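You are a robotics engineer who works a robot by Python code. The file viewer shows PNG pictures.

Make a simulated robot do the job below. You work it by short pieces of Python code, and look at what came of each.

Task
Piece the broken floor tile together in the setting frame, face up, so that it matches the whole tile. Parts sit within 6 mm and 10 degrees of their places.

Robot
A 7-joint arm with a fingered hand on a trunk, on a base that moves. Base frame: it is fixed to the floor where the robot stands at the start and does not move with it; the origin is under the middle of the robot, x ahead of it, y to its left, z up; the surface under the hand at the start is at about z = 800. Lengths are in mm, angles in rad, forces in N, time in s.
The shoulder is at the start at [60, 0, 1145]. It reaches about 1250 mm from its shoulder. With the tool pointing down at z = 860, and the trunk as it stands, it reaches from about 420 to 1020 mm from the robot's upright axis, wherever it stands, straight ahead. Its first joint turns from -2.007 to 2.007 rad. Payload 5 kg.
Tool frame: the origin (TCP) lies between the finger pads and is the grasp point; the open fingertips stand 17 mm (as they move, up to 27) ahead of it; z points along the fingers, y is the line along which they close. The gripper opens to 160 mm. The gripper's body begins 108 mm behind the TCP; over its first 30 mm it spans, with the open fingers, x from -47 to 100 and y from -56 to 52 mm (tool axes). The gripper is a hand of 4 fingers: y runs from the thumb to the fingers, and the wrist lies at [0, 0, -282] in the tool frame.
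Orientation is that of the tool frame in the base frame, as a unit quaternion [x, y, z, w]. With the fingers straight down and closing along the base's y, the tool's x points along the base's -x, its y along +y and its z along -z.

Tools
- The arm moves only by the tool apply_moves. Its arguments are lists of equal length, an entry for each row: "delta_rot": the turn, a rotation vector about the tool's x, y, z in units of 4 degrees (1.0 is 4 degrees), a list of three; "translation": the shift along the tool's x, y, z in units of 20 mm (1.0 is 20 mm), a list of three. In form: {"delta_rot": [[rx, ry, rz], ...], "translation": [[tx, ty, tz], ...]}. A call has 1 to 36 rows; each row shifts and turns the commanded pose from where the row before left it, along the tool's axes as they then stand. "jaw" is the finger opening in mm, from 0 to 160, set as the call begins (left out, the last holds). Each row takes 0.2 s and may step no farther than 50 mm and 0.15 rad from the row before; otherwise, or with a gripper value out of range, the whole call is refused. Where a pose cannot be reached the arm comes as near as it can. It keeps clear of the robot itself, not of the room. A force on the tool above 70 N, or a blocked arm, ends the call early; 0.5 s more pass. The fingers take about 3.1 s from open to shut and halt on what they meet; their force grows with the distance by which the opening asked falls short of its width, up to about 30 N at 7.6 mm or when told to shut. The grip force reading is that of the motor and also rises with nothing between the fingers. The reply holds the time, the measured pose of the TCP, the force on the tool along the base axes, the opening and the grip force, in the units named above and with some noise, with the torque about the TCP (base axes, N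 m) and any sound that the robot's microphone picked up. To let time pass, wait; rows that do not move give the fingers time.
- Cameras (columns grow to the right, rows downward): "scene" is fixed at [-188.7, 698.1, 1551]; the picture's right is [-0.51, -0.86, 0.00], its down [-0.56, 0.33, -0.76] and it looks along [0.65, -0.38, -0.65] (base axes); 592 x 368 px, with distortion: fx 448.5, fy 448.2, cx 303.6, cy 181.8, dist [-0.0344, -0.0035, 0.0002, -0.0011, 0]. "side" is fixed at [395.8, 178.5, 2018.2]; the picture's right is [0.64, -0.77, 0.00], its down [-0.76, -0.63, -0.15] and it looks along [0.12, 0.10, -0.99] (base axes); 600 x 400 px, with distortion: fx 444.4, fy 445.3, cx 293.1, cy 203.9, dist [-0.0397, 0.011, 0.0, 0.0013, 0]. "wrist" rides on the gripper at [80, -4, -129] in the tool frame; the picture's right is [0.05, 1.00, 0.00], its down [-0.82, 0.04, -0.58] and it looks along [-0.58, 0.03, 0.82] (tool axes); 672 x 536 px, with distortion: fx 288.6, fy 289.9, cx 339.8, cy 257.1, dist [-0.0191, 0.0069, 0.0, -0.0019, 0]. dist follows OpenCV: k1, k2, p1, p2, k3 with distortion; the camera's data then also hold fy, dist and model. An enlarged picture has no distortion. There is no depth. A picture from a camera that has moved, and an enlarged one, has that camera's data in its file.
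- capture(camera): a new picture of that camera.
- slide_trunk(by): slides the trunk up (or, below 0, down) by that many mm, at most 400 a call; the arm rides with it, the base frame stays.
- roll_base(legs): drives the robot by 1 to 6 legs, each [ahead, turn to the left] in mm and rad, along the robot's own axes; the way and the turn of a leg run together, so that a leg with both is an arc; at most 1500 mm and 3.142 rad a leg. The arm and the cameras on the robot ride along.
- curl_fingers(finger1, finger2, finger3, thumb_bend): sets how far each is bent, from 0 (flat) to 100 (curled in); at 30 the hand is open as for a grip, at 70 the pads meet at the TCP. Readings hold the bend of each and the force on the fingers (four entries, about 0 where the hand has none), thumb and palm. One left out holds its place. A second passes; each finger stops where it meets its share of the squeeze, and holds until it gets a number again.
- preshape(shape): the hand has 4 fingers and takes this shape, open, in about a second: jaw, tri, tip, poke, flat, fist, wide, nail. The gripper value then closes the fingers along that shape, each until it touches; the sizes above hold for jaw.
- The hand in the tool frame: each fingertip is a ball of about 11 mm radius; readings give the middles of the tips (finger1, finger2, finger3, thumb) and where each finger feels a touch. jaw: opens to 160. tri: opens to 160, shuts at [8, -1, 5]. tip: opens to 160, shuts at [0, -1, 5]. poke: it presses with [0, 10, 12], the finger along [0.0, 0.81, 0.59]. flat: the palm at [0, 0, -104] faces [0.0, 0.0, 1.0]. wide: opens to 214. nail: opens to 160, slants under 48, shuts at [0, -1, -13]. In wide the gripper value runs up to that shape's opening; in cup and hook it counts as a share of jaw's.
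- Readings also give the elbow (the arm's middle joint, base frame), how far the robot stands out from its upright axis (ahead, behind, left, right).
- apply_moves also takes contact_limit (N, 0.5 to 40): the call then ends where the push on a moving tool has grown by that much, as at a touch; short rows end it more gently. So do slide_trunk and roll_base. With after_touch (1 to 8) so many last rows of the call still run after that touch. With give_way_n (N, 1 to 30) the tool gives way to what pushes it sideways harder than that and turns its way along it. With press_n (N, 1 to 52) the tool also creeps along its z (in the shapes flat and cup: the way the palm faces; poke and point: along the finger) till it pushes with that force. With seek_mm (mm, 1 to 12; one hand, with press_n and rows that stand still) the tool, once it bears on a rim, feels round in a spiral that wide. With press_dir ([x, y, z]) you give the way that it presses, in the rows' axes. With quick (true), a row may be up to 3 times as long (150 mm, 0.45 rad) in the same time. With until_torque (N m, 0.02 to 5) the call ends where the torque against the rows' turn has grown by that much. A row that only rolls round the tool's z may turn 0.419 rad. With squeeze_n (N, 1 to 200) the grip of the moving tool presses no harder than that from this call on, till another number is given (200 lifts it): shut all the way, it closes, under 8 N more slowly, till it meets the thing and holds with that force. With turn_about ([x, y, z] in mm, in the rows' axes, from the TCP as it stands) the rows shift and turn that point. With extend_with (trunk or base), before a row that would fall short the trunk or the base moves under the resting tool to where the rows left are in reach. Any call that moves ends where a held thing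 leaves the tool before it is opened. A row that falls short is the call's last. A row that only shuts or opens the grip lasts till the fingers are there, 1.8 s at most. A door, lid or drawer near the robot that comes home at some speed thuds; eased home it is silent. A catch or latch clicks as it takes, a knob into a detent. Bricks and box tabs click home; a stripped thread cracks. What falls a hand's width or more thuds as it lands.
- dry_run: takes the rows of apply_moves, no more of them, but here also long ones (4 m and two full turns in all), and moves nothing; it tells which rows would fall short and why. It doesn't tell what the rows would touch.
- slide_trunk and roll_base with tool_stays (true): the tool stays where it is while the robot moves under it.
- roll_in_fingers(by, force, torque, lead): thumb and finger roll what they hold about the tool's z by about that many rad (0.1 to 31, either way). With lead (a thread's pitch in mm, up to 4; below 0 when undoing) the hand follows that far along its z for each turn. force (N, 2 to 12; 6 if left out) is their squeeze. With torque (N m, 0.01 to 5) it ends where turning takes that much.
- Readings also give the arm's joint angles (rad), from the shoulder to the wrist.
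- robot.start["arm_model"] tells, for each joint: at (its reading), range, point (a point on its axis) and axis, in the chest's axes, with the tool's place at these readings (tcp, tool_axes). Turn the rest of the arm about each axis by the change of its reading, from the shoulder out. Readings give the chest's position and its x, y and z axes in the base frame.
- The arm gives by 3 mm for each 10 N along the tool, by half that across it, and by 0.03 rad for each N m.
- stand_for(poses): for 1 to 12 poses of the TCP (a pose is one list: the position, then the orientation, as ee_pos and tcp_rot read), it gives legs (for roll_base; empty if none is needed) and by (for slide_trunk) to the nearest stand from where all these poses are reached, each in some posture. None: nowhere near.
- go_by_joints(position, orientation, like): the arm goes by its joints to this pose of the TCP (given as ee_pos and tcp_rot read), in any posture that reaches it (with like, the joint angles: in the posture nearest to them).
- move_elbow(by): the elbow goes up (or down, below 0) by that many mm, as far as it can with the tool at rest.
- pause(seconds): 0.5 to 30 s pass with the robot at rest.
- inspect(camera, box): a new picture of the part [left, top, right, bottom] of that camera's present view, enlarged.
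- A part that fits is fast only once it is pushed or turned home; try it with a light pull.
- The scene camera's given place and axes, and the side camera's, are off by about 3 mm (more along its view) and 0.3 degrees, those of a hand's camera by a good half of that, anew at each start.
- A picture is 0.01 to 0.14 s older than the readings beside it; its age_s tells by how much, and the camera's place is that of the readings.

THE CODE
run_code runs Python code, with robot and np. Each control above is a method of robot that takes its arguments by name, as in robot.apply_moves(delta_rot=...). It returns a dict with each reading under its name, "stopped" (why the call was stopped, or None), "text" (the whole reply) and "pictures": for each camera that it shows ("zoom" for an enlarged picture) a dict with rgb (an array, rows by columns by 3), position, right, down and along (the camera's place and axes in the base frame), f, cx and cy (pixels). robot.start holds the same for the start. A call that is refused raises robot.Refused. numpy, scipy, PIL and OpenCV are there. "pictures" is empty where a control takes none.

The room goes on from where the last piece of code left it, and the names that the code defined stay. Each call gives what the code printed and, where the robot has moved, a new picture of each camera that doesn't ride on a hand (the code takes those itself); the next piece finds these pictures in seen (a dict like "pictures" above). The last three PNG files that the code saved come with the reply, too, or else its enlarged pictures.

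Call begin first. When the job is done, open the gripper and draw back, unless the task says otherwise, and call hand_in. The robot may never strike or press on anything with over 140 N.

Request:
begin()

```text
The code runs in /workdir/runs/start0.
time_s: 0.0
ee_pos: [635.5, 51.8, 1052.7]
tcp_rot: [0.0, 1.0, 0.0, 0.0]
force: [0.5, -0.6, -0.4]
wrist_torque: [-0.04, 0.02, 0.03]
opening: 159.8
gripper_force: 0.1
shape: jaw
bend: [30.0, 30.0, 30.0, 30.0]
finger forces: [0.0, 0.0, 0.0, 0.0, 0.1, 0.0]
fingertips: [[30.1, 90.0, 7.3], [0.0, 90.1, 6.8], [-29.7, 89.8, 6.8], [-0.4, -92.0, 4.3]]
joint angles: [0.271, 0.354, 0.433, 1.957, -0.19, 0.869, -1.309]
elbow: [270.4, -39.6, 1600.6]
trunk travel left (down, up): [-500.0, 490.0]
robot x, y, heading: [0.7, -2.9, -0.004]
stands out: [699.0, 310.0, 350.0, 350.0]
chest position: [0.7, 0.6, 1144.9]
chest axes: [[1.0, 0.0, -0.0001], [0.0, 1.0, -0.0001], [0.0001, 0.0001, 1.0]]
at 0 s; pictures: scene, side
```

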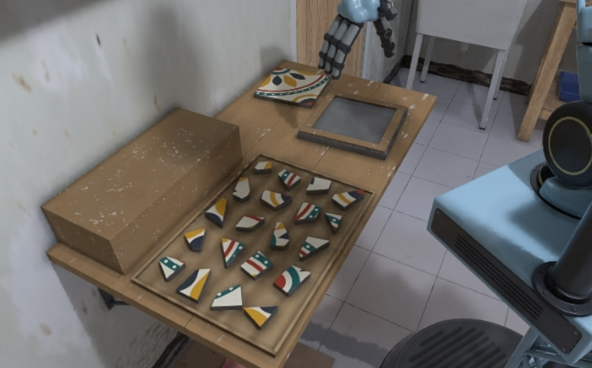

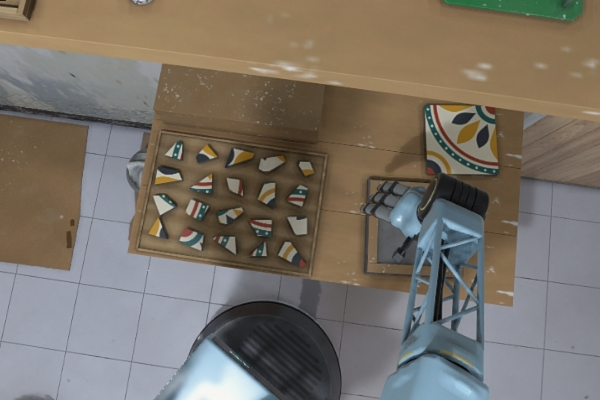

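```python
import pprint, time
print({k:(v if k not in('pictures',) else list(v)) for k,v in robot.start.items() if k!='text'})
for k,p in robot.start['pictures'].items():
    print(k,{a:b for a,b in p.items() if a!='rgb'})
from PIL import Image
def save(p,name):
    Image.fromarray(np.asarray(p['rgb'] if isinstance(p,dict) else p).astype(np.uint8)).save(name)
r=robot.inspect(camera='side',box=[130,120,340,290]); 
print(r['text']); print({a:b for a,b in r['pictures']['zoom'].items() if a!='rgb'}, r['pictures']['zoom']['rgb'].shape)
save(r['pictures']['zoom'],'a.png')
r=robot.inspect(camera='side',box=[405,90,515,190]); save(r['pictures']['zoom'],'b.png')
r=robot.capture(camera='wrist'); save(r['pictures']['wrist'],'c.png')
print({a:b for a,b in r['pictures']['wrist'].items() if a!='rgb'})
```

```text
{'stopped': None, 'time_s': 0.0, 'ee_pos': [635.5, 51.8, 1052.7], 'tcp_rot': [0.0, 1.0, 0.0, 0.0], 'force': [0.5, -0.6, -0.4], 'wrist_torque': [-0.04, 0.02, 0.03], 'opening': 159.8, 'gripper_force': 0.1, 'shape': 'jaw', 'bend': [30.0, 30.0, 30.0, 30.0], 'finger forces': [0.0, 0.0, 0.0, 0.0, 0.1, 0.0], 'fingertips': [[30.1, 90.0, 7.3], [0.0, 90.1, 6.8], [-29.7, 89.8, 6.8], [-0.4, -92.0, 4.3]], 'joint angles': [0.271, 0.354, 0.433, 1.957, -0.19, 0.869, -1.309], 'elbow': [270.4, -39.6, 1600.6], 'trunk travel left (down, up)': [-500.0, 490.0], 'robot x, y, heading': [0.7, -2.9, -0.004], 'stands out': [699.0, 310.0, 350.0, 350.0], 'chest position': [0.7, 0.6, 1144.9], 'chest axes': [[1.0, 0.0, -0.0001], [0.0, 1.0, -0.0001], [0.0001, 0.0001, 1.0]], 'pictures': ['scene', 'wrist', 'side'], 'arm_model': {'at': [0.27088, 0.355, 0.43232, 1.95617, -0.19076, 0.86987, -1.3097], 'range': [[-1.95477, 1.95477], [-0.31416, 2.70526], [-2.56563, 2.56563], [0.03491, 2.56563], [-2.86234, 2.86234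], [-2.00713, 2.00713], [-3.00197, 3.00197]], 'point': [[59.9, -0.1, -99.9], [59.9, -0.1, 0.1], [110.1, -14.0, 140.5], [267.3, -38.9, 454.5], [404.7, -10.6, 391.9], [636.1, 51.4, 189.9], [636.1, 51.5, 119.9]], 'axis': [[0.0001, 0.0001, -1.0], [0.2676, 0.9635, 0.0001], [0.3348, -0.0931, 0.9377], [-0.1356, 0.98, 0.1457], [0.7383, 0.198, -0.6448], [-0.2584, 0.966, 0.0008], [0.0001, 0.0009, -1.0]], 'slides': [False, False, False, False, False, False, False], 'tcp': [636.1, 51.7, -91.9], 'tool_axes': [[-1.0, -0.0002, -0.0001], [-0.0002, 1.0, 0.0009], [0.0001, 0.0009, -1.0]]}}
scene {'position': array([-188.7,  698.1, 1551. ]), 'right': array([-0.5074, -0.8617,  0.    ]), 'down': array([-0.5619,  0.3309, -0.7581]), 'along': array([ 0.6533, -0.3847, -0.6521]), 'f': 448.5, 'cx': 303.6, 'cy': 181.8, 'fy': 448.2, 'dist': array([-0.0344, -0.0035,  0.0002, -0.0011,  0.    ]), 'model': 'radial', 'age_s': 0.045}
wrist {'position': array([ 555.4,   47.8, 1181. ]), 'right': array([-0.0509,  0.9987,  0.0012]), 'down': array([0.8151, 0.0409, 0.5778]), 'along': array([ 0.577 ,  0.0304, -0.8162]), 'f': 288.6, 'cx': 339.8, 'cy': 257.1, 'fy': 289.9, 'dist': array([-0.0191,  0.0069,  0.    , -0.0019,  0.    ]), 'model': 'radial', 'age_s': 0.029}
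side {'position': array([ 395.8,  178.5, 2018.2]), 'right': array([ 0.6369, -0.771 ,  0.    ]), 'down': array([-0.7618, -0.6292, -0.1543]), 'along': array([ 0.119 ,  0.0983, -0.988 ]), 'f': 444.4, 'cx': 293.1, 'cy': 203.9, 'fy': 445.3, 'dist': array([-0.0397,  0.011 ,  0.    ,  0.0013,  0.    ]), 'model': 'radial', 'age_s': 0.025}
2.32 times; it has an f, cx and cy of its own
{'position': array([ 395.8,  178.5, 2018.2]), 'right': array([ 0.6369, -0.771 ,  0.    ]), 'down': array([-0.7618, -0.6292, -0.1543]), 'along': array([ 0.119 ,  0.0983, -0.988 ]), 'f': 1028.9, 'cx': 435.9, 'cy': 195.1, 'age_s': 0.025} (396, 600, 3)
{'position': array([ 555.4,   47.8, 1181. ]), 'right': array([-0.0509,  0.9987,  0.0012]), 'down': array([0.8151, 0.0409, 0.5778]), 'along': array([ 0.577 ,  0.0304, -0.8162]), 'f': 288.6, 'cx': 339.8, 'cy': 257.1, 'fy': 289.9, 'dist': array([-0.0191,  0.0069,  0.    , -0.0019,  0.    ]), 'model': 'radial', 'age_s': 0.029}
at 0 s; pictures: a.png, b.png, c.png
```

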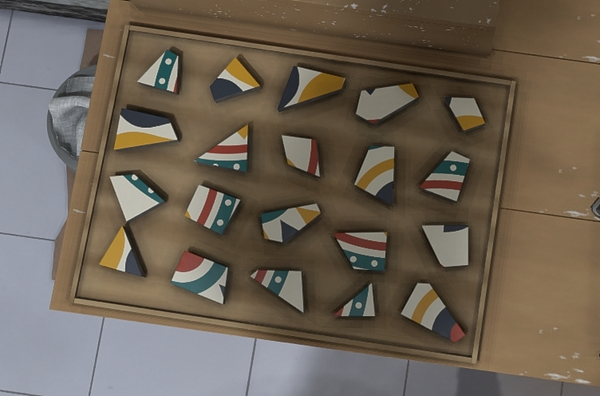

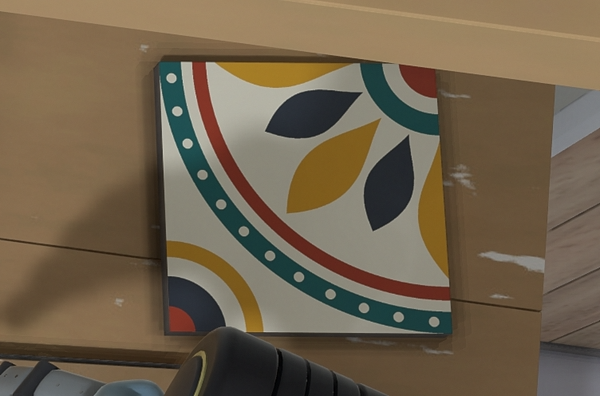

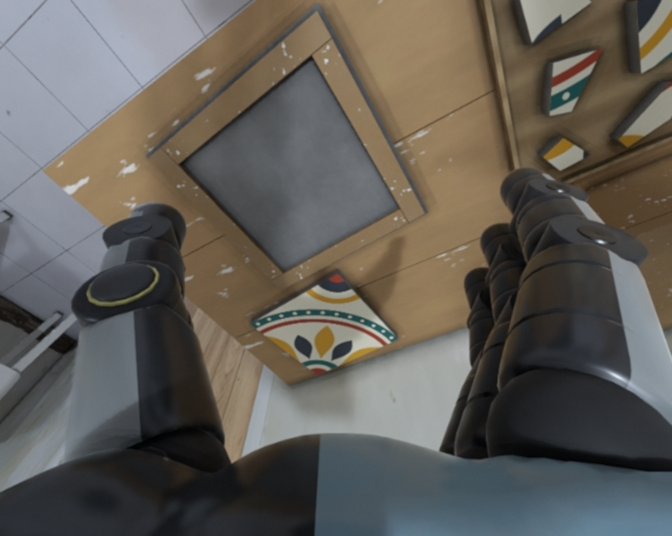

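```python
import cv2, pickle, os
from scipy.spatial.transform import Rotation as Rot
def camRt(p):
    return np.array([p['right'],p['down'],p['along']],float), np.array(p['position'],float)
def _orth(R):
    u,s,v=np.linalg.svd(R); return u@v
def proj(p,P):
    R,C=camRt(p); R=_orth(R)
    P=np.asarray(P,float); q=(P-C)@R.T
    x=q[...,0]/q[...,2]; y=q[...,1]/q[...,2]
    d=p.get('dist')
    if d is not None:
        k1,k2,p1,p2,k3=d; r2=x*x+y*y; f=1+k1*r2+k2*r2**2+k3*r2**3
        x,y=x*f+2*p1*x*y+p2*(r2+2*x*x), y*f+p1*(r2+2*y*y)+2*p2*x*y
    return np.stack([p['f']*x+p['cx'],p.get('fy',p['f'])*y+p['cy']],-1)
def ray(p,uv):
    R,C=camRt(p); R=_orth(R); uv=np.asarray(uv,float)
    K=np.array([[p['f'],0,p['cx']],[0,p.get('fy',p['f']),p['cy']],[0,0,1]])
    d=p.get('dist'); d=np.zeros(5) if d is None else np.array(d,float)
    n=cv2.undistortPoints(uv.reshape(-1,1,2),K,d).reshape(-1,2)
    v=np.c_[n,np.ones(len(n))]@R
    return C,(v/np.linalg.norm(v,axis=1,keepdims=True)).reshape(uv.shape[:-1]+(3,))
def unproj(p,uv,z):
    C,v=ray(p,uv); t=(z-C[2])/v[...,2]
    return C+v*t[...,None]
def tri(obs):
    A=np.zeros((3,3));b=np.zeros(3)
    for p,uv in obs:
        C,v=ray(p,uv); M=np.eye(3)-np.outer(v,v); A+=M;b+=M@C
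    X=np.linalg.solve(A,b)
    return X,[np.round(proj(p,X)-uv,1) for p,uv in obs]
def zoom(cam,box):
    return robot.inspect(camera=cam,box=[int(b) for b in box])['pictures']['zoom']
Z0=[]
for y in range(120,290,52):
    for x in range(130,320,70):
        Z0.append(zoom('side',[x,y,x+100,y+66]))
print(len(Z0),Z0[0]['rgb'].shape,Z0[0]['f'])
Zref=[zoom('side',[412,95,512,161]),zoom('side',[412,120,512,186])]
S0=robot.start['pictures']['side']
for uv in [(161,131),(328,155),(311,276),(137,248),(368,178),(366,272),(425,105),(494,105),(499,175),(426,173)]:
    print(uv,unproj(S0,uv,810).round(1))
save(Z0[0],'a.png');save(Z0[4],'b.png');save(Zref[0],'c.png')
```

```text
12 (396, 600, 3) 2632.3
(161, 131) [463.5 721.1 810. ]
(328, 155) [710.2 311.4 810. ]
(311, 276) [421.1 137.1 810. ]
(137, 248) [176.5 549.6 810. ]
(368, 178) [729.9 184.5 810. ]
(366, 272) [523.5  29.6 810. ]
(425, 105) [1002.3  189.8  810. ]
(494, 105) [1130.4   36.6  810. ]
(499, 175) [971.2 -93.4 810. ]
(426, 173) [844.5  68.4 810. ]
at 0 s; pictures: a.png, b.png, c.png
```

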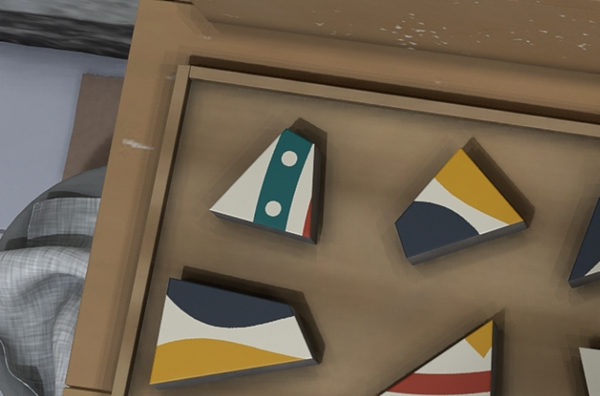

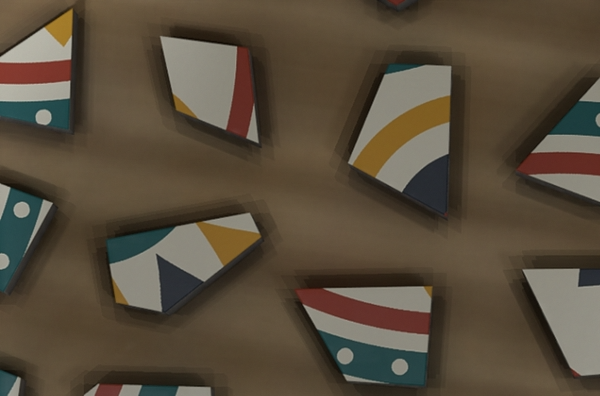

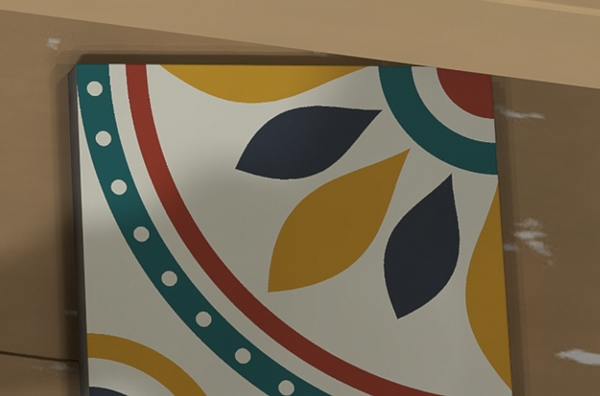

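```python
za=zoom('scene',[140,240,240,306]); zb=zoom('scene',[285,85,425,170]); zc=zoom('scene',[245,55,345,121])
save(za,'a.png');save(zb,'b.png');save(zc,'c.png')
print(za['rgb'].shape)
```

```text
(373, 592, 3)
at 0 s; pictures: a.png, b.png, c.png
```

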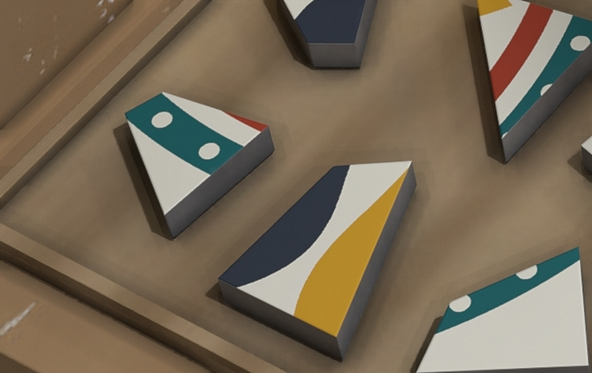

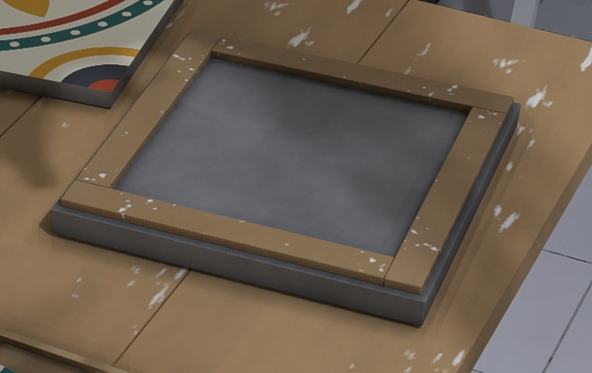

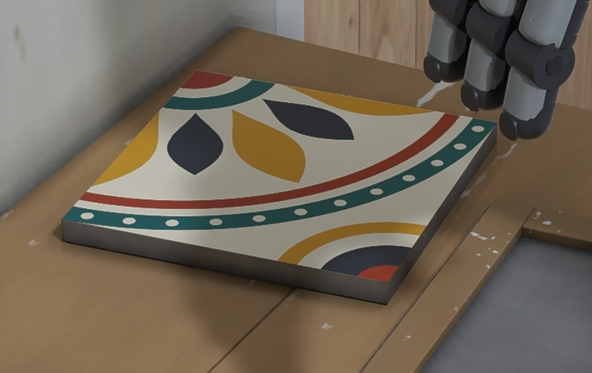

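```python
for a,b in [((289.5,158.5),(161.5,119.5)),((273.5,208.5),(209.5,151)),((149.5,383.5),(337,337)),((169.5,278.5),(218.5,279)),((312,359.5),(411.5,161)),((210.5,209.5),(166,213))]:
    X,e=tri([(Z0[0],a),(za,b)]); print(X.round(1),e)
print(unproj(za,(337,337),815), )
X,e=tri([(Z0[0],(149.5,383.5)),(za,(337,337))])
for dz in (12,14,15,16,18): print(dz,proj(za,X-[0,0,dz]))
print('ref')
for a,b in [((95,89),(87.5,216)),((103.5,138),(129,220.5)),((119,187),(171.5,222.5)),((141.5,234),(216.5,222)),((409,149),(232.5,110))]:
    X,e=tri([(Zref[0],a),(zc,b)]); print(X.round(1),e)
```

```text
[459.5 643.6 833.2] [array([0.7, 1.6]), array([-2.1, -0.4])]
[436.9 633.2 833. ] [array([0.8, 1.9]), array([-2.6, -0.5])]
[338.9 621.6 833.1] [array([0.9, 2.5]), array([-3.6, -0.7])]
[381.5 648.1 833.1] [array([0.7, 1.7]), array([-2.5, -0.5])]
[395.1 572.1 833.5] [array([0.4, 1.1]), array([-1.5, -0.3])]
[417.9 655.3 833.3] [array([0.9, 2.1]), array([-3. , -0.6])]
[351.28206739 618.6545343  815.        ]
12 [338.90720191 357.05980512]
14 [339.81808866 360.47622399]
15 [340.27248631 362.18051126]
16 [340.72618894 363.88219176]
18 [341.63151551 367.27775634]
ref
[988.5 175.6 827.4] [array([0.1, 0.2]), array([-0.2, -0. ])]
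[971.3 157.8 827.8] [array([0.1, 0.4]), array([-0.3, -0.1])]
[956.7 137.8 827.8] [array([-0., -0.]), array([0., 0.])]
[944.8 115.5 827.6] [array([0.2, 0.7]), array([-0.6, -0.1])]
[1058.9   42.9  828. ] [array([0.1, 0.6]), array([-0.4, -0.1])]
at 0 s; pictures: none, as the robot has not moved
```

```python
def ortho(pics,org,ang,w,h,z,res=0.25):
    # image centre at org; right = direction ang; up = ang+90
    u=np.array([np.cos(ang),np.sin(ang)]); v=np.array([-u[1],u[0]])
    W,H=int(round(w/res)),int(round(h/res))
    a=(np.arange(W)-(W-1)/2)*res; b=-(np.arange(H)-(H-1)/2)*res
    A,B=np.meshgrid(a,b)
    P=np.dstack([org[0]+A*u[0]+B*v[0],org[1]+A*u[1]+B*v[1],np.full_like(A,z)])
    out=np.zeros((H,W,3),np.float32); best=np.full((H,W),-1.0)
    for p in pics:
        uv=proj(p,P).astype(np.float32); hh,ww=p['rgb'].shape[:2]
        m=np.minimum(np.minimum(uv[...,0],ww-1-uv[...,0]),np.minimum(uv[...,1],hh-1-uv[...,1]))
        im=cv2.remap(np.asarray(p['rgb']).astype(np.float32),uv[...,0],uv[...,1],cv2.INTER_CUBIC)
        s=(m>best)&(m>=0); out[s]=im[s]; best[s]=m[s]
    return np.clip(out,0,255).astype(np.uint8)
TA=np.radians(-59)
M=ortho(Z0,(445,428),TA,520,370,833,0.35)
save(M,'a.png')
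Rf=ortho(Zref,(982,53),np.radians(-52),240,240,828,0.3); save(Rf,'b.png')
```

```text
at 0 s; pictures: a.png, b.png
```

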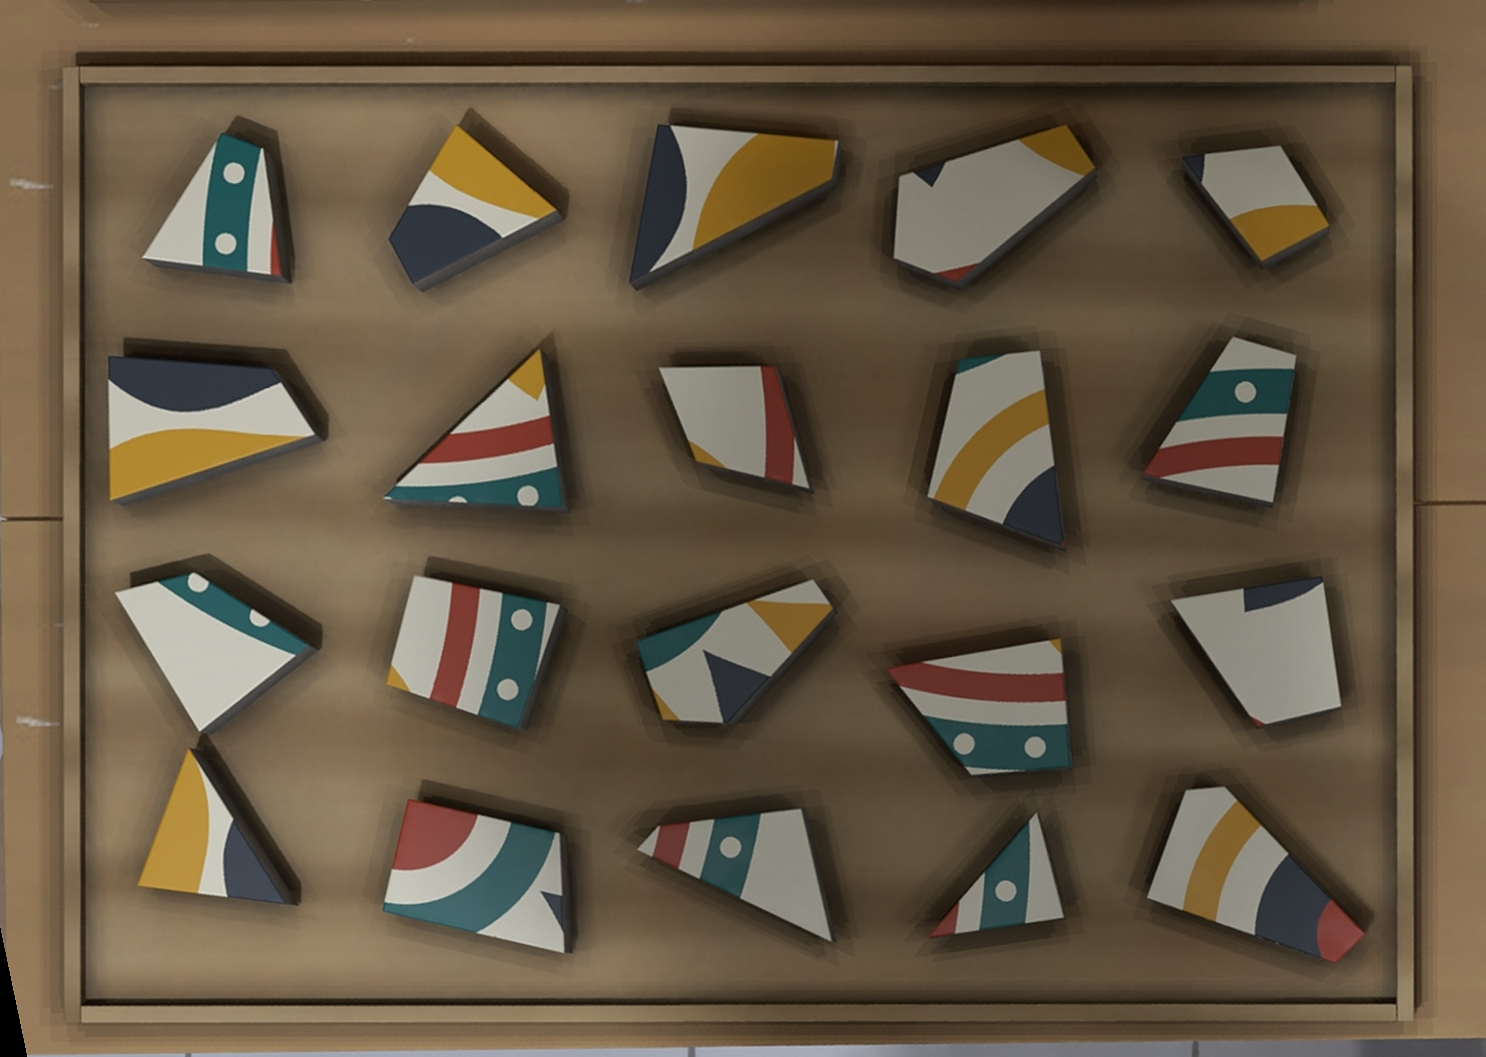

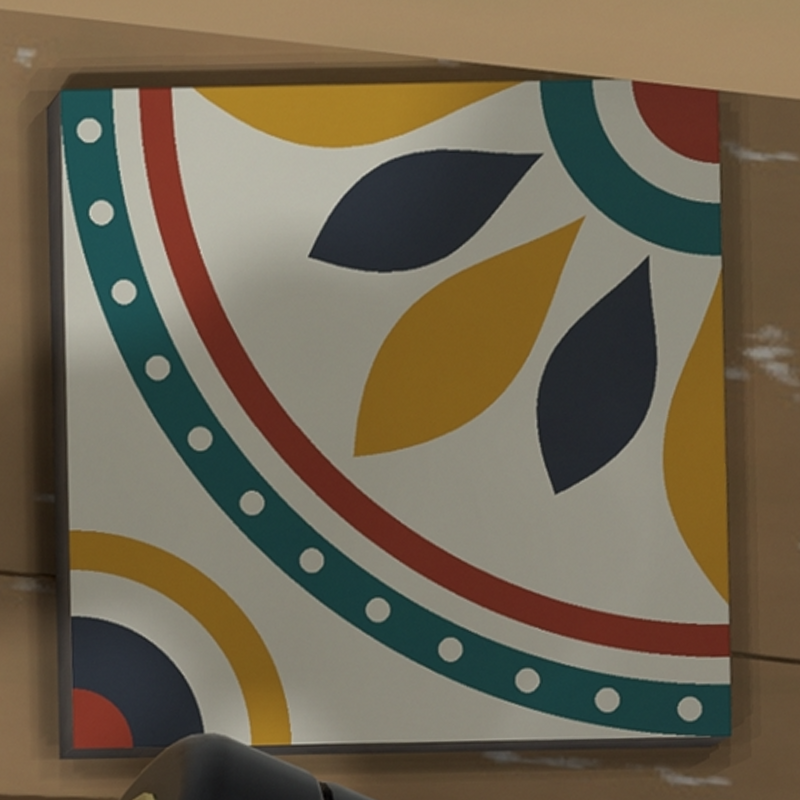

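```python
PP={0:[(222,133),(263,149),(283,276),(142,258)],
1:[(458,125),(559,211),(414,283),(389,239)],
2:[(658,125),(838,141),(832,178),(630,283)],
3:[(899,176),(1066,125),(1095,166),(958,282),(893,258)],
4:[(1182,157),(1281,146),(1328,225),(1261,262)],
5:[(109,356),(274,370),(315,434),(110,500)],
6:[(541,349),(563,508),(384,498)],
7:[(659,367),(776,366),(809,489),(697,461)],
8:[(958,361),(1039,350),(1063,544),(928,496)],
9:[(1233,337),(1296,355),(1273,502),(1144,476)],
10:[(116,592),(192,572),(311,648),(201,733)],
11:[(414,575),(560,604),(519,727),(387,682)],
12:[(637,641),(814,579),(832,607),(723,722),(663,719)],
13:[(888,669),(1060,639),(1071,767),(971,775)],
14:[(1171,601),(1322,577),(1340,706),(1259,725)],
15:[(189,748),(287,903),(138,885)],
16:[(408,799),(559,833),(565,952),(383,910)],
17:[(637,850),(659,826),(801,808),(833,942)],
18:[(1036,812),(1063,917),(930,937)],
19:[(1184,790),(1225,787),(1365,934),(1335,962),(1147,898)]}
def R2(a): return np.array([[np.cos(a),-np.sin(a)],[np.sin(a),np.cos(a)]])
def px2w(pts,shape,org,ang,res):
    pts=np.asarray(pts,float); H,W=shape[:2]
    l=np.stack([(pts[...,0]-(W-1)/2)*res,-(pts[...,1]-(H-1)/2)*res],-1)
    return l@R2(ang).T+np.asarray(org)[:2]
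def w2px(P,shape,org,ang,res):
    H,W=shape[:2]; l=(np.asarray(P,float)[...,:2]-np.asarray(org)[:2])@R2(ang)
    return np.stack([l[...,0]/res+(W-1)/2,-l[...,1]/res+(H-1)/2],-1)
def area_c(P):
    P=np.asarray(P,float);Q=np.roll(P,-1,0);c=P[:,0]*Q[:,1]-Q[:,0]*P[:,1];A=c.sum()/2
    return A,((P+Q)*c[:,None]).sum(0)/(6*A)
PW={k:px2w(v,M.shape,(445,428),TA,0.35)[::-1] for k,v in PP.items()}
print({k:round(area_c(v)[0]) for k,v in PW.items()},sum(area_c(v)[0] for v in PW.values()))
rc=px2w([(61,91),(719,79),(731,736),(73,748)],Rf.shape,(982,53),np.radians(-52),0.3)
print(rc, np.linalg.norm(rc-np.roll(rc,1,0),axis=1), np.degrees(np.arctan2(*(rc[1]-rc[0])[::-1])))
RefC=rc.mean(0); RefA=np.arctan2(*((rc[1]-rc[0])+(rc[2]-rc[3]))[::-1])
def classify(im):
    f=im.astype(np.float32)+1; s=f.sum(-1,keepdims=True); c=f/s
    r,g,b=c[...,0],c[...,1],c[...,2]; L=s[...,0]/3
    out=np.zeros(im.shape[:2],np.uint8) # 0 white 1 yellow 2 red 3 teal 4 navy
    out[(b<0.22)&(g>0.29)]=1
    out[(r>0.45)&(g<=0.29)]=2
    out[(r<0.25)&(g>0.36)]=3
    out[(out==0)&(L<78)]=4
    return out
PAL=np.array([(230,225,210),(220,160,30),(190,50,40),(20,120,120),(40,45,75),(0,0,0)],np.uint8)
Rt=ortho(Zref,RefC,RefA,220,220,828,0.5)
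save(np.hstack([Rt,PAL[classify(Rt)]]),'a.png'); save(PAL[classify(M)],'b.png')
```

```text
{0: 1467, 1: 1570, 2: 2189, 3: 2154, 4: 1121, 5: 2424, 6: 1730, 7: 1463, 8: 2183, 9: 1833, 10: 1892, 11: 2112, 12: 1800, 13: 2059, 14: 1937, 15: 1307, 16: 2390, 17: 1613, 18: 888, 19: 2359} 36488.89124999993
[[ 992.40997243  190.00196157]
 [1116.77838637   36.66502012]
 [ 963.67784814  -87.51869538]
 [ 839.3094342    65.81824607]] [197.13287397 197.43282402 197.13287397 197.43282402] -50.9552079861935
at 0 s; pictures: a.png, b.png
```

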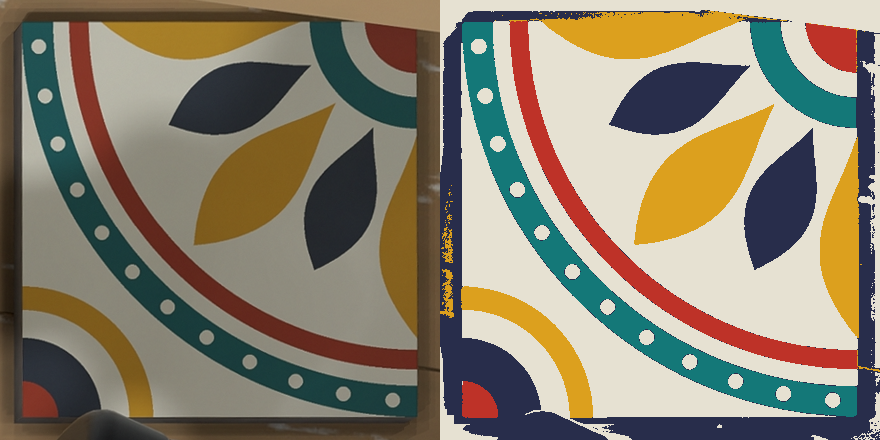

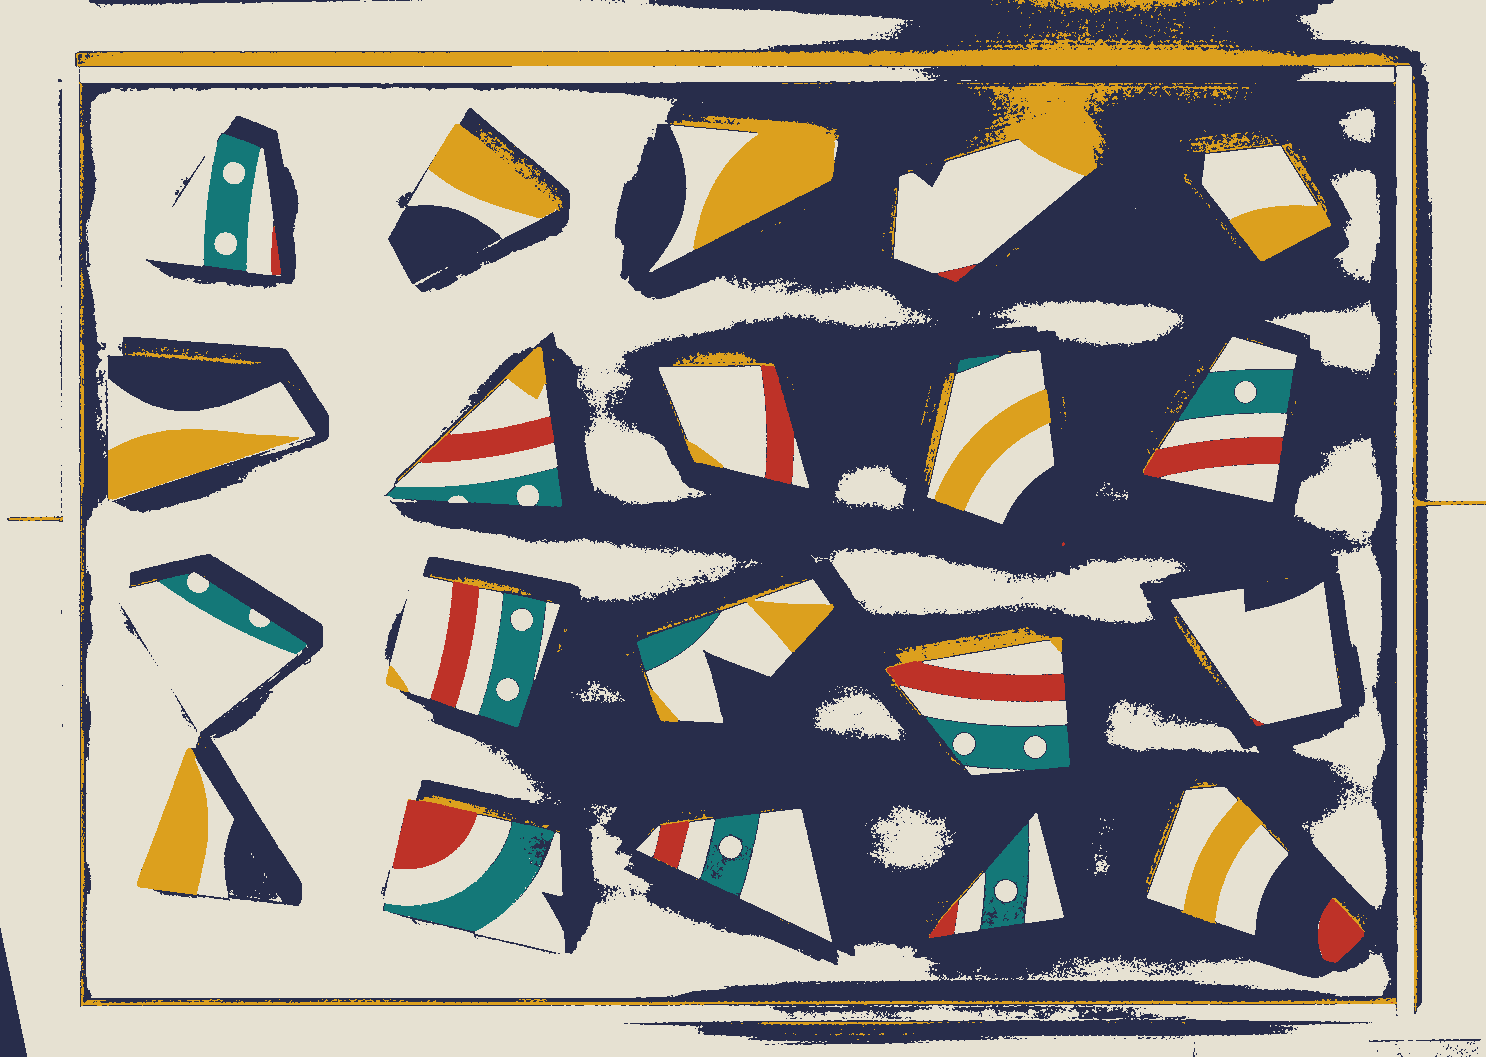

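```python
res=0.5
RC=classify(Rt); HS=98.65
yy,xx=np.mgrid[:440,:440]; inside=(abs(xx-219.5)*res<HS)&(abs(yy-219.5)*res<HS)
# repair occluded bits using diagonal symmetry
RCs=RC[::-1,::-1].T
occ=((yy>405)&(xx>60)&(xx<150)); RC2=RC.copy(); RC2[occ]=RCs[occ]
RC2[(yy<30)&(xx>385)]=2
RC2[~inside]=5
RO=[(RC2==c).astype(np.float32) for c in range(5)]
CEN={k:area_c(v)[1] for k,v in PW.items()}
cands={}
for k in PW:
    c=CEN[k]; im=ortho(Z0,c,0,110,110,833,res); cl=classify(im)
    m=np.zeros(cl.shape,np.uint8); cv2.fillPoly(m,[np.round(w2px(PW[k],cl.shape,c,0,res)*16).astype(np.int32)],1,shift=4)
    m=cv2.erode(m,np.ones((3,3),np.uint8))
    O=[((cl==j)&(m>0)).astype(np.float32) for j in range(5)]
    ROp=[cv2.copyMakeBorder(r_,110,110,110,110,cv2.BORDER_CONSTANT,value=0) for r_ in RO]
    L=[]
    for a in np.arange(0,360,1.5):
        A=cv2.getRotationMatrix2D((109.5,109.5),a,1)
        s=sum(cv2.matchTemplate(ROp[j],cv2.warpAffine(O[j],A,(220,220)),cv2.TM_CCORR) for j in range(5) if O[j].any())/m.sum()
        iy,ix=np.unravel_index(s.argmax(),s.shape)
        L.append((s.max(),a,(ix-0.5-219.5)*res,-(iy-0.5-219.5)*res))
    L.sort(reverse=True); out=[]
    for l in L:
        if all(np.hypot(l[2]-o[2],l[3]-o[3])>8 or abs((l[1]-o[1]+180)%360-180)>20 for o in out): out.append(l)
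        if len(out)>=10: break
    cands[k]=out
    print(k,[tuple(np.round(o,3).tolist()) for o in out[:4]])
```

```text
0 [(0.964, 88.5, -76.5, 23.0), (0.962, 126.0, 5.5, -67.5), (0.962, 117.0, -15.5, -54.0), (0.961, 111.0, -34.0, -38.0)]
1 [(0.988, 99.0, 1.5, 78.0), (0.986, 144.0, 44.5, 15.0), (0.983, 292.5, 19.0, 47.5), (0.939, 337.5, 78.5, 5.5)]
2 [(0.987, 228.0, 31.5, 9.0), (0.881, 216.0, 34.0, 17.0), (0.84, 183.0, -13.0, 82.5), (0.794, 349.5, 14.5, 34.0)]
3 [(0.992, 24.0, 59.0, -39.0), (0.991, 339.0, -27.0, 29.5), (0.907, 325.5, -26.5, 21.5), (0.905, 0.0, -24.5, 32.0)]
4 [(0.993, 211.5, -31.5, 78.5), (0.992, 256.5, 21.0, -7.5), (0.965, 115.5, -11.0, 15.0), (0.964, 105.0, -6.5, 24.0)]
5 [(0.985, 85.5, 18.0, 45.0), (0.985, 132.0, 80.0, 4.0), (0.935, 298.5, 44.5, 18.5), (0.871, 312.0, 41.0, 10.0)]
6 [(0.967, 358.5, -35.5, -9.0), (0.917, 336.0, -67.0, 51.0), (0.913, 343.5, -59.0, 29.5), (0.912, 43.5, 79.0, -72.0)]
7 [(0.987, 289.5, 7.0, -25.0), (0.986, 244.5, -54.5, 76.5), (0.969, 262.5, -40.5, 32.0), (0.969, 258.0, -45.0, 42.0)]
8 [(0.987, 349.5, -73.0, -48.5), (0.979, 327.0, -56.0, -62.0), (0.976, 316.5, -50.0, -70.5), (0.976, 339.0, -64.5, -54.0)]
9 [(0.98, 180.0, -47.0, -3.5), (0.972, 172.5, -59.0, 16.0), (0.972, 165.0, -68.5, 37.5), (0.971, 217.5, 46.0, -71.0)]
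10 [(0.972, 28.5, -79.5, -5.5), (0.932, 51.0, -22.5, -68.0), (0.821, 67.5, -13.5, -72.0), (0.814, 10.5, -77.5, -13.5)]
11 [(0.968, 258.0, -74.0, 76.5), (0.967, 303.0, -7.5, -39.0), (0.961, 273.0, -62.5, 33.0), (0.96, 280.5, -52.5, 12.5)]
12 [(0.978, 309.0, 41.5, 69.0), (0.841, 354.0, 79.0, 37.5), (0.773, 288.0, 39.0, 65.5), (0.771, 333.0, 79.5, 33.5)]
13 [(0.962, 54.0, 74.0, -75.0), (0.959, 31.5, 9.5, -52.5), (0.959, 39.0, 30.0, -63.0), (0.958, 1.5, -54.5, 12.5)]
14 [(0.996, 28.5, -24.0, 32.5), (0.996, 73.5, 59.0, -34.5), (0.956, 7.5, -28.0, 39.0), (0.955, 52.5, 51.5, -33.0)]
15 [(0.98, 184.5, 18.0, 40.5), (0.968, 36.0, 41.5, 21.5), (0.932, 193.5, 11.0, 36.0), (0.932, 349.5, -3.0, 82.0)]
16 [(0.959, 342.0, 77.0, 68.0), (0.831, 327.0, 70.5, 74.0), (0.774, 358.5, 84.5, 64.5), (0.732, 306.0, 67.0, 78.5)]
17 [(0.957, 316.5, 8.5, -77.0), (0.933, 286.5, -67.5, -8.0), (0.842, 265.5, -68.0, -5.0), (0.813, 331.5, -11.0, -65.5)]
18 [(0.931, 270.0, -72.5, 13.5), (0.925, 315.0, 38.5, -82.5), (0.925, 277.5, -60.0, -8.0), (0.923, 300.0, -7.0, -60.5)]
19 [(0.986, 285.0, -55.0, -81.5), (0.983, 295.5, -59.0, -73.5), (0.973, 306.0, -64.0, -67.0), (0.956, 316.5, -70.0, -61.5)]
at 0 s; pictures: none, as the robot has not moved
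```

```python
from scipy.optimize import milp, LinearConstraint, Bounds
import scipy.sparse as sp
LOC={k:PW[k]-CEN[k] for k in PW}
cands={}
for k in PW:
    c=CEN[k]; im=ortho(Z0,c,0,110,110,833,res); cl=classify(im)
    m=np.zeros(cl.shape,np.uint8); cv2.fillPoly(m,[np.round(w2px(PW[k],cl.shape,c,0,res)*16).astype(np.int32)],1,shift=4)
    m=cv2.erode(m,np.ones((3,3),np.uint8))
    O=[((cl==j)&(m>0)).astype(np.float32) for j in range(5)]
    L=[]
    for a in np.arange(0,360,1.5):
        A=cv2.getRotationMatrix2D((109.5,109.5),a,1)
        s=sum(cv2.matchTemplate(ROp[j],cv2.warpAffine(O[j],A,(220,220)),cv2.TM_CCORR) for j in range(5) if O[j].any())/m.sum()
        for _ in range(2):
            iy,ix=np.unravel_index(s.argmax(),s.shape)
            L.append((s.max(),a,(ix-0.5-219.5)*res,-(iy-0.5-219.5)*res))
            s[max(0,iy-16):iy+16,max(0,ix-16):ix+16]=0
    L.sort(reverse=True); out=[]
    for l in L:
        if l[0]<L[0][0]-0.05: break
        if all(np.hypot(l[2]-o[2],l[3]-o[3])>2 or abs((l[1]-o[1]+180)%360-180)>4 for o in out): out.append(l)
    cands[k]=out[:60]
print({k:len(v) for k,v in cands.items()})
def placed(k,a,x,y): return LOC[k]@R2(np.radians(a)).T+[x,y]
G=3.0; n=66
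cols=[];idx=[];cost=[]
gx=(np.arange(n)-(n-1)/2)*G; GX,GY=np.meshgrid(gx,gx); GP=np.c_[GX.ravel(),GY.ravel()]
def sdist(P,Q):
    E=np.roll(P,-1,0)-P; N=np.c_[E[:,1],-E[:,0]]; N/=np.linalg.norm(N,axis=1,keepdims=True)
    return (Q@N.T-(P*N).sum(1)).max(-1)
for k in cands:
    for c_ in cands[k]:
        cols.append((sdist(placed(k,*c_[1:]),GP)<-0.7).astype(float)); idx.append((k,c_)); cost.append((cands[k][0][0]-c_[0])*200)
A=sp.csr_matrix(np.array(cols).T); N=len(idx); Mn=A.shape[0]
E=sp.csr_matrix(np.array([[1.0 if i[0]==k else 0 for i in idx] for k in cands]))
r=milp(np.r_[cost,np.ones(Mn)],constraints=[LinearConstraint(sp.hstack([A,-sp.eye(Mn)]),-np.inf,1),LinearConstraint(sp.hstack([E,sp.csr_matrix((20,Mn))]),1,1)],integrality=np.r_[np.ones(N),np.zeros(Mn)],bounds=Bounds(0,np.r_[np.ones(N),np.full(Mn,20)]),options={'time_limit':60})
print(r.fun,r.x[N:].sum())
SOL={idx[i][0]:idx[i][1] for i in range(N) if r.x[i]>0.5}
def render(sol,res=0.25,S=230):
    n=int(S/res); out=np.full((n,n,3),60,np.uint8)
    for k,(a,x,y) in sol.items():
        org=CEN[k]-R2(-np.radians(a))@np.array([x,y])
        im=ortho(Z0,org,-np.radians(a),S,S,833,res)
        m=np.zeros((n,n),np.uint8); cv2.fillPoly(m,[np.round(w2px(placed(k,a,x,y),(n,n),(0,0),0,res)*16).astype(np.int32)],1,shift=4)
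        out[m>0]=np.clip(im[m>0]*1.3,0,255)
    for k,(a,x,y) in sol.items():
        q=w2px(np.array([x,y]),(n,n),(0,0),0,res); cv2.putText(out,str(k),(int(q[0])-12,int(q[1])+8),0,0.9,(255,0,255),2)
    return out
for k in SOL: print(k,np.round(SOL[k],3))
save(render({k:v[1:] for k,v in SOL.items()}),'a.png')
```

```text
{0: 7, 1: 13, 2: 2, 3: 8, 4: 29, 5: 6, 6: 2, 7: 41, 8: 15, 9: 8, 10: 4, 11: 11, 12: 2, 13: 10, 14: 20, 15: 13, 16: 2, 17: 9, 18: 15, 19: 13}
3.4669662406250357 0.0
0 [  0.962 117.    -15.5   -54.   ]
1 [ 0.988 99.     1.5   78.   ]
2 [  0.987 228.     31.5     9.   ]
3 [  0.992  24.     59.    -39.   ]
4 [  0.993 211.5   -31.5    78.5  ]
5 [  0.985 132.     80.      4.   ]
6 [  0.967 358.5   -35.5    -9.   ]
7 [  0.987 289.5     7.    -25.   ]
8 [  0.987 349.5   -73.    -48.5  ]
9 [  0.972 165.    -68.5    37.5  ]
10 [  0.972  28.5   -79.5    -5.5  ]
11 [  0.968 258.    -74.     76.5  ]
12 [  0.978 309.     41.5    69.   ]
13 [  0.962  54.     74.    -75.   ]
14 [  0.996  28.5   -24.     32.5  ]
15 [  0.98 184.5   18.    40.5 ]
16 [  0.959 342.     77.     68.   ]
17 [  0.957 316.5     8.5   -77.   ]
18 [  0.925 315.     38.5   -82.5  ]
19 [  0.986 285.    -55.    -81.5  ]
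at 0 s; pictures: a.png
```

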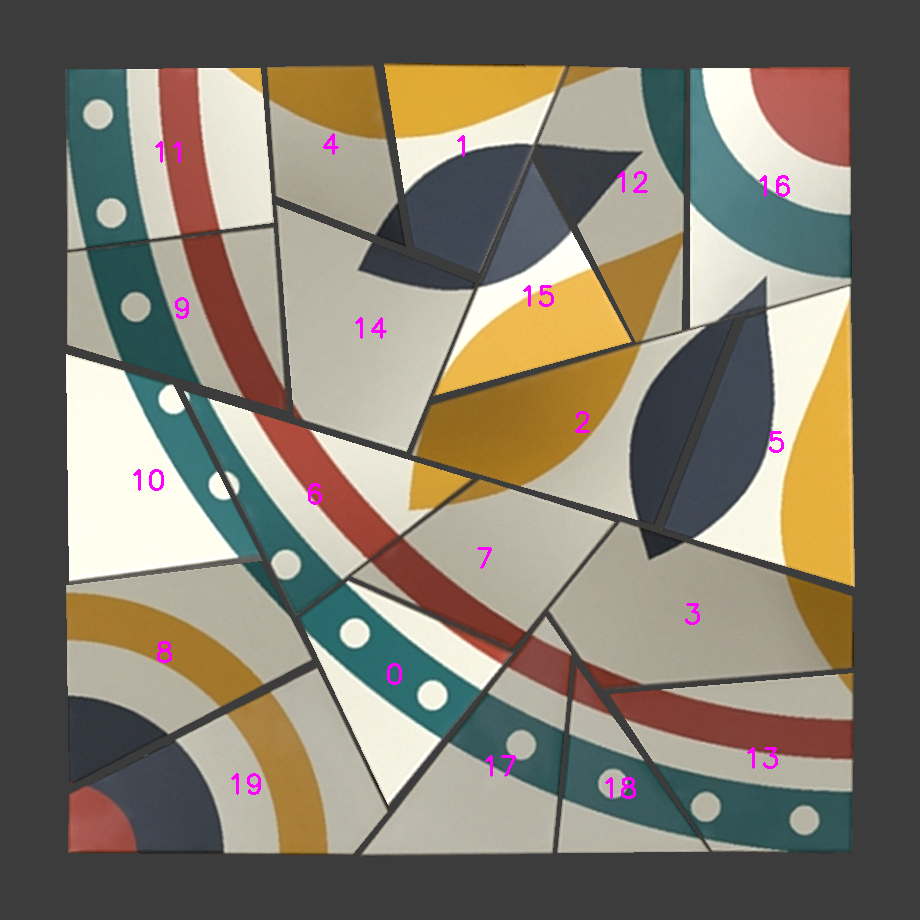

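```python
pickle.dump(dict(PW=PW,CEN=CEN,SOL=SOL,RC2=RC2),open('puzzle.pkl','wb'))
Zr=[[0,0,0]]
def still(n=1,**kw): return robot.apply_moves(delta_rot=Zr*n,translation=Zr*n,**kw)
r=robot.preshape(shape='tip'); print(r['text'])
ims=[]
for j in (60,40,25):
    r=still(8,jaw=j); print(j,r['opening'],r['bend'],r['fingertips'])
    if j==40: ims.append(zoom('scene',[300,0,430,90])['rgb']); w1=robot.capture(camera='wrist')['pictures']['wrist']
r=robot.preshape(shape='nail'); print(r['text'])
for j in (60,48,40,30,20):
    r=still(8,jaw=j); print(j,r['opening'],r['bend'],r['fingertips'])
    if j==40: ims.append(zoom('scene',[300,0,430,90])['rgb']); w2=robot.capture(camera='wrist')['pictures']['wrist']
save(np.hstack(ims),'a.png'); save(np.hstack([w1['rgb'],w2['rgb']]),'b.png')
print(r['pictures'].keys())
```

```text
time_s: 0.9
ee_pos: [635.6, 51.9, 1052.7]
tcp_rot: [0.0, 1.0, 0.001, 0.0]
force: [-0.2, -0.3, 0.2]
wrist_torque: [0.01, 0.0, -0.02]
opening: 159.8
gripper_force: 0.1
shape: tip
bend: [3.0, 30.0, 3.0, 25.0]
finger forces: [0.0, 0.0, 0.1, 0.1, 0.1, 0.0]
fingertips: [[30.5, 122.8, -14.8], [0.0, 90.1, 6.8], [-30.6, 122.7, -14.0], [0.0, -92.3, 4.4]]
joint angles: [0.271, 0.354, 0.433, 1.957, -0.19, 0.869, -1.309]
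elbow: [270.4, -39.6, 1600.6]
trunk travel left (down, up): [-500.0, 490.0]
robot x, y, heading: [0.7, -2.9, -0.004]
stands out: [699.0, 310.0, 350.0, 350.0]
chest position: [0.7, 0.6, 1144.9]
chest axes: [[1.0, 0.0, -0.0001], [0.0, 1.0, -0.0001], [0.0001, 0.0001, 1.0]]
60 60.5 [2.0, 55.0, 2.0, 55.0] [[30.2, 122.9, -12.6], [-0.1, 39.9, 5.7], [-30.3, 122.9, -12.3], [-0.3, -42.8, 3.7]]
40 39.0 [1.0, 60.0, 1.0, 60.0] [[30.0, 125.1, -15.2], [0.3, 31.1, 6.9], [-30.2, 124.9, -14.9], [0.2, -32.5, 3.9]]
25 25.0 [1.0, 64.0, 1.0, 64.0] [[30.0, 125.1, -15.2], [-0.2, 23.3, 5.8], [-30.2, 124.9, -14.9], [-0.2, -24.7, 4.0]]
time_s: 10.2
ee_pos: [635.6, 51.9, 1052.7]
tcp_rot: [0.0, 1.0, 0.0, 0.0]
force: [-0.3, -0.1, -0.8]
wrist_torque: [-0.01, 0.0, 0.01]
opening: 160.1
gripper_force: 0.1
shape: nail
bend: [1.0, 30.0, 1.0, 31.0]
finger forces: [0.0, 0.0, 0.1, 0.1, 0.1, 0.1]
fingertips: [[30.0, 125.1, -15.2], [0.4, 89.0, 7.1], [-30.2, 124.9, -14.9], [0.5, -90.4, 5.1]]
joint angles: [0.271, 0.354, 0.433, 1.957, -0.19, 0.869, -1.309]
elbow: [270.4, -39.6, 1600.6]
trunk travel left (down, up): [-500.0, 490.0]
robot x, y, heading: [0.7, -2.9, -0.004]
stands out: [699.0, 310.0, 350.0, 350.0]
chest position: [0.7, 0.6, 1144.9]
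chest axes: [[1.0, 0.0, -0.0001], [0.0, 1.0, -0.0001], [0.0001, 0.0001, 1.0]]
60 58.7 [1.0, 57.0, 1.0, 43.0] [[30.0, 125.1, -15.2], [0.3, 40.1, -3.0], [-30.2, 124.9, -14.9], [0.0, -43.0, -5.2]]
48 48.2 [2.0, 62.0, 2.0, 46.0] [[30.0, 124.2, -14.9], [0.0, 34.2, -12.2], [-31.0, 123.5, -15.0], [0.2, -36.0, -14.4]]
40 40.5 [1.0, 64.0, 1.0, 50.0] [[30.3, 125.7, -15.0], [0.8, 30.5, -12.2], [-30.1, 125.4, -15.1], [0.3, -33.0, -14.3]]
30 29.9 [2.0, 68.0, 2.0, 53.0] [[30.7, 123.5, -14.3], [-0.3, 24.8, -11.7], [-30.3, 124.0, -13.6], [0.5, -27.5, -13.6]]
20 19.2 [3.0, 71.0, 2.0, 55.0] [[30.2, 121.5, -12.7], [0.4, 21.0, -12.0], [-29.9, 122.5, -13.0], [0.0, -23.1, -14.5]]
dict_keys([])
at 23 s; pictures: scene, side, a.png, b.png
```

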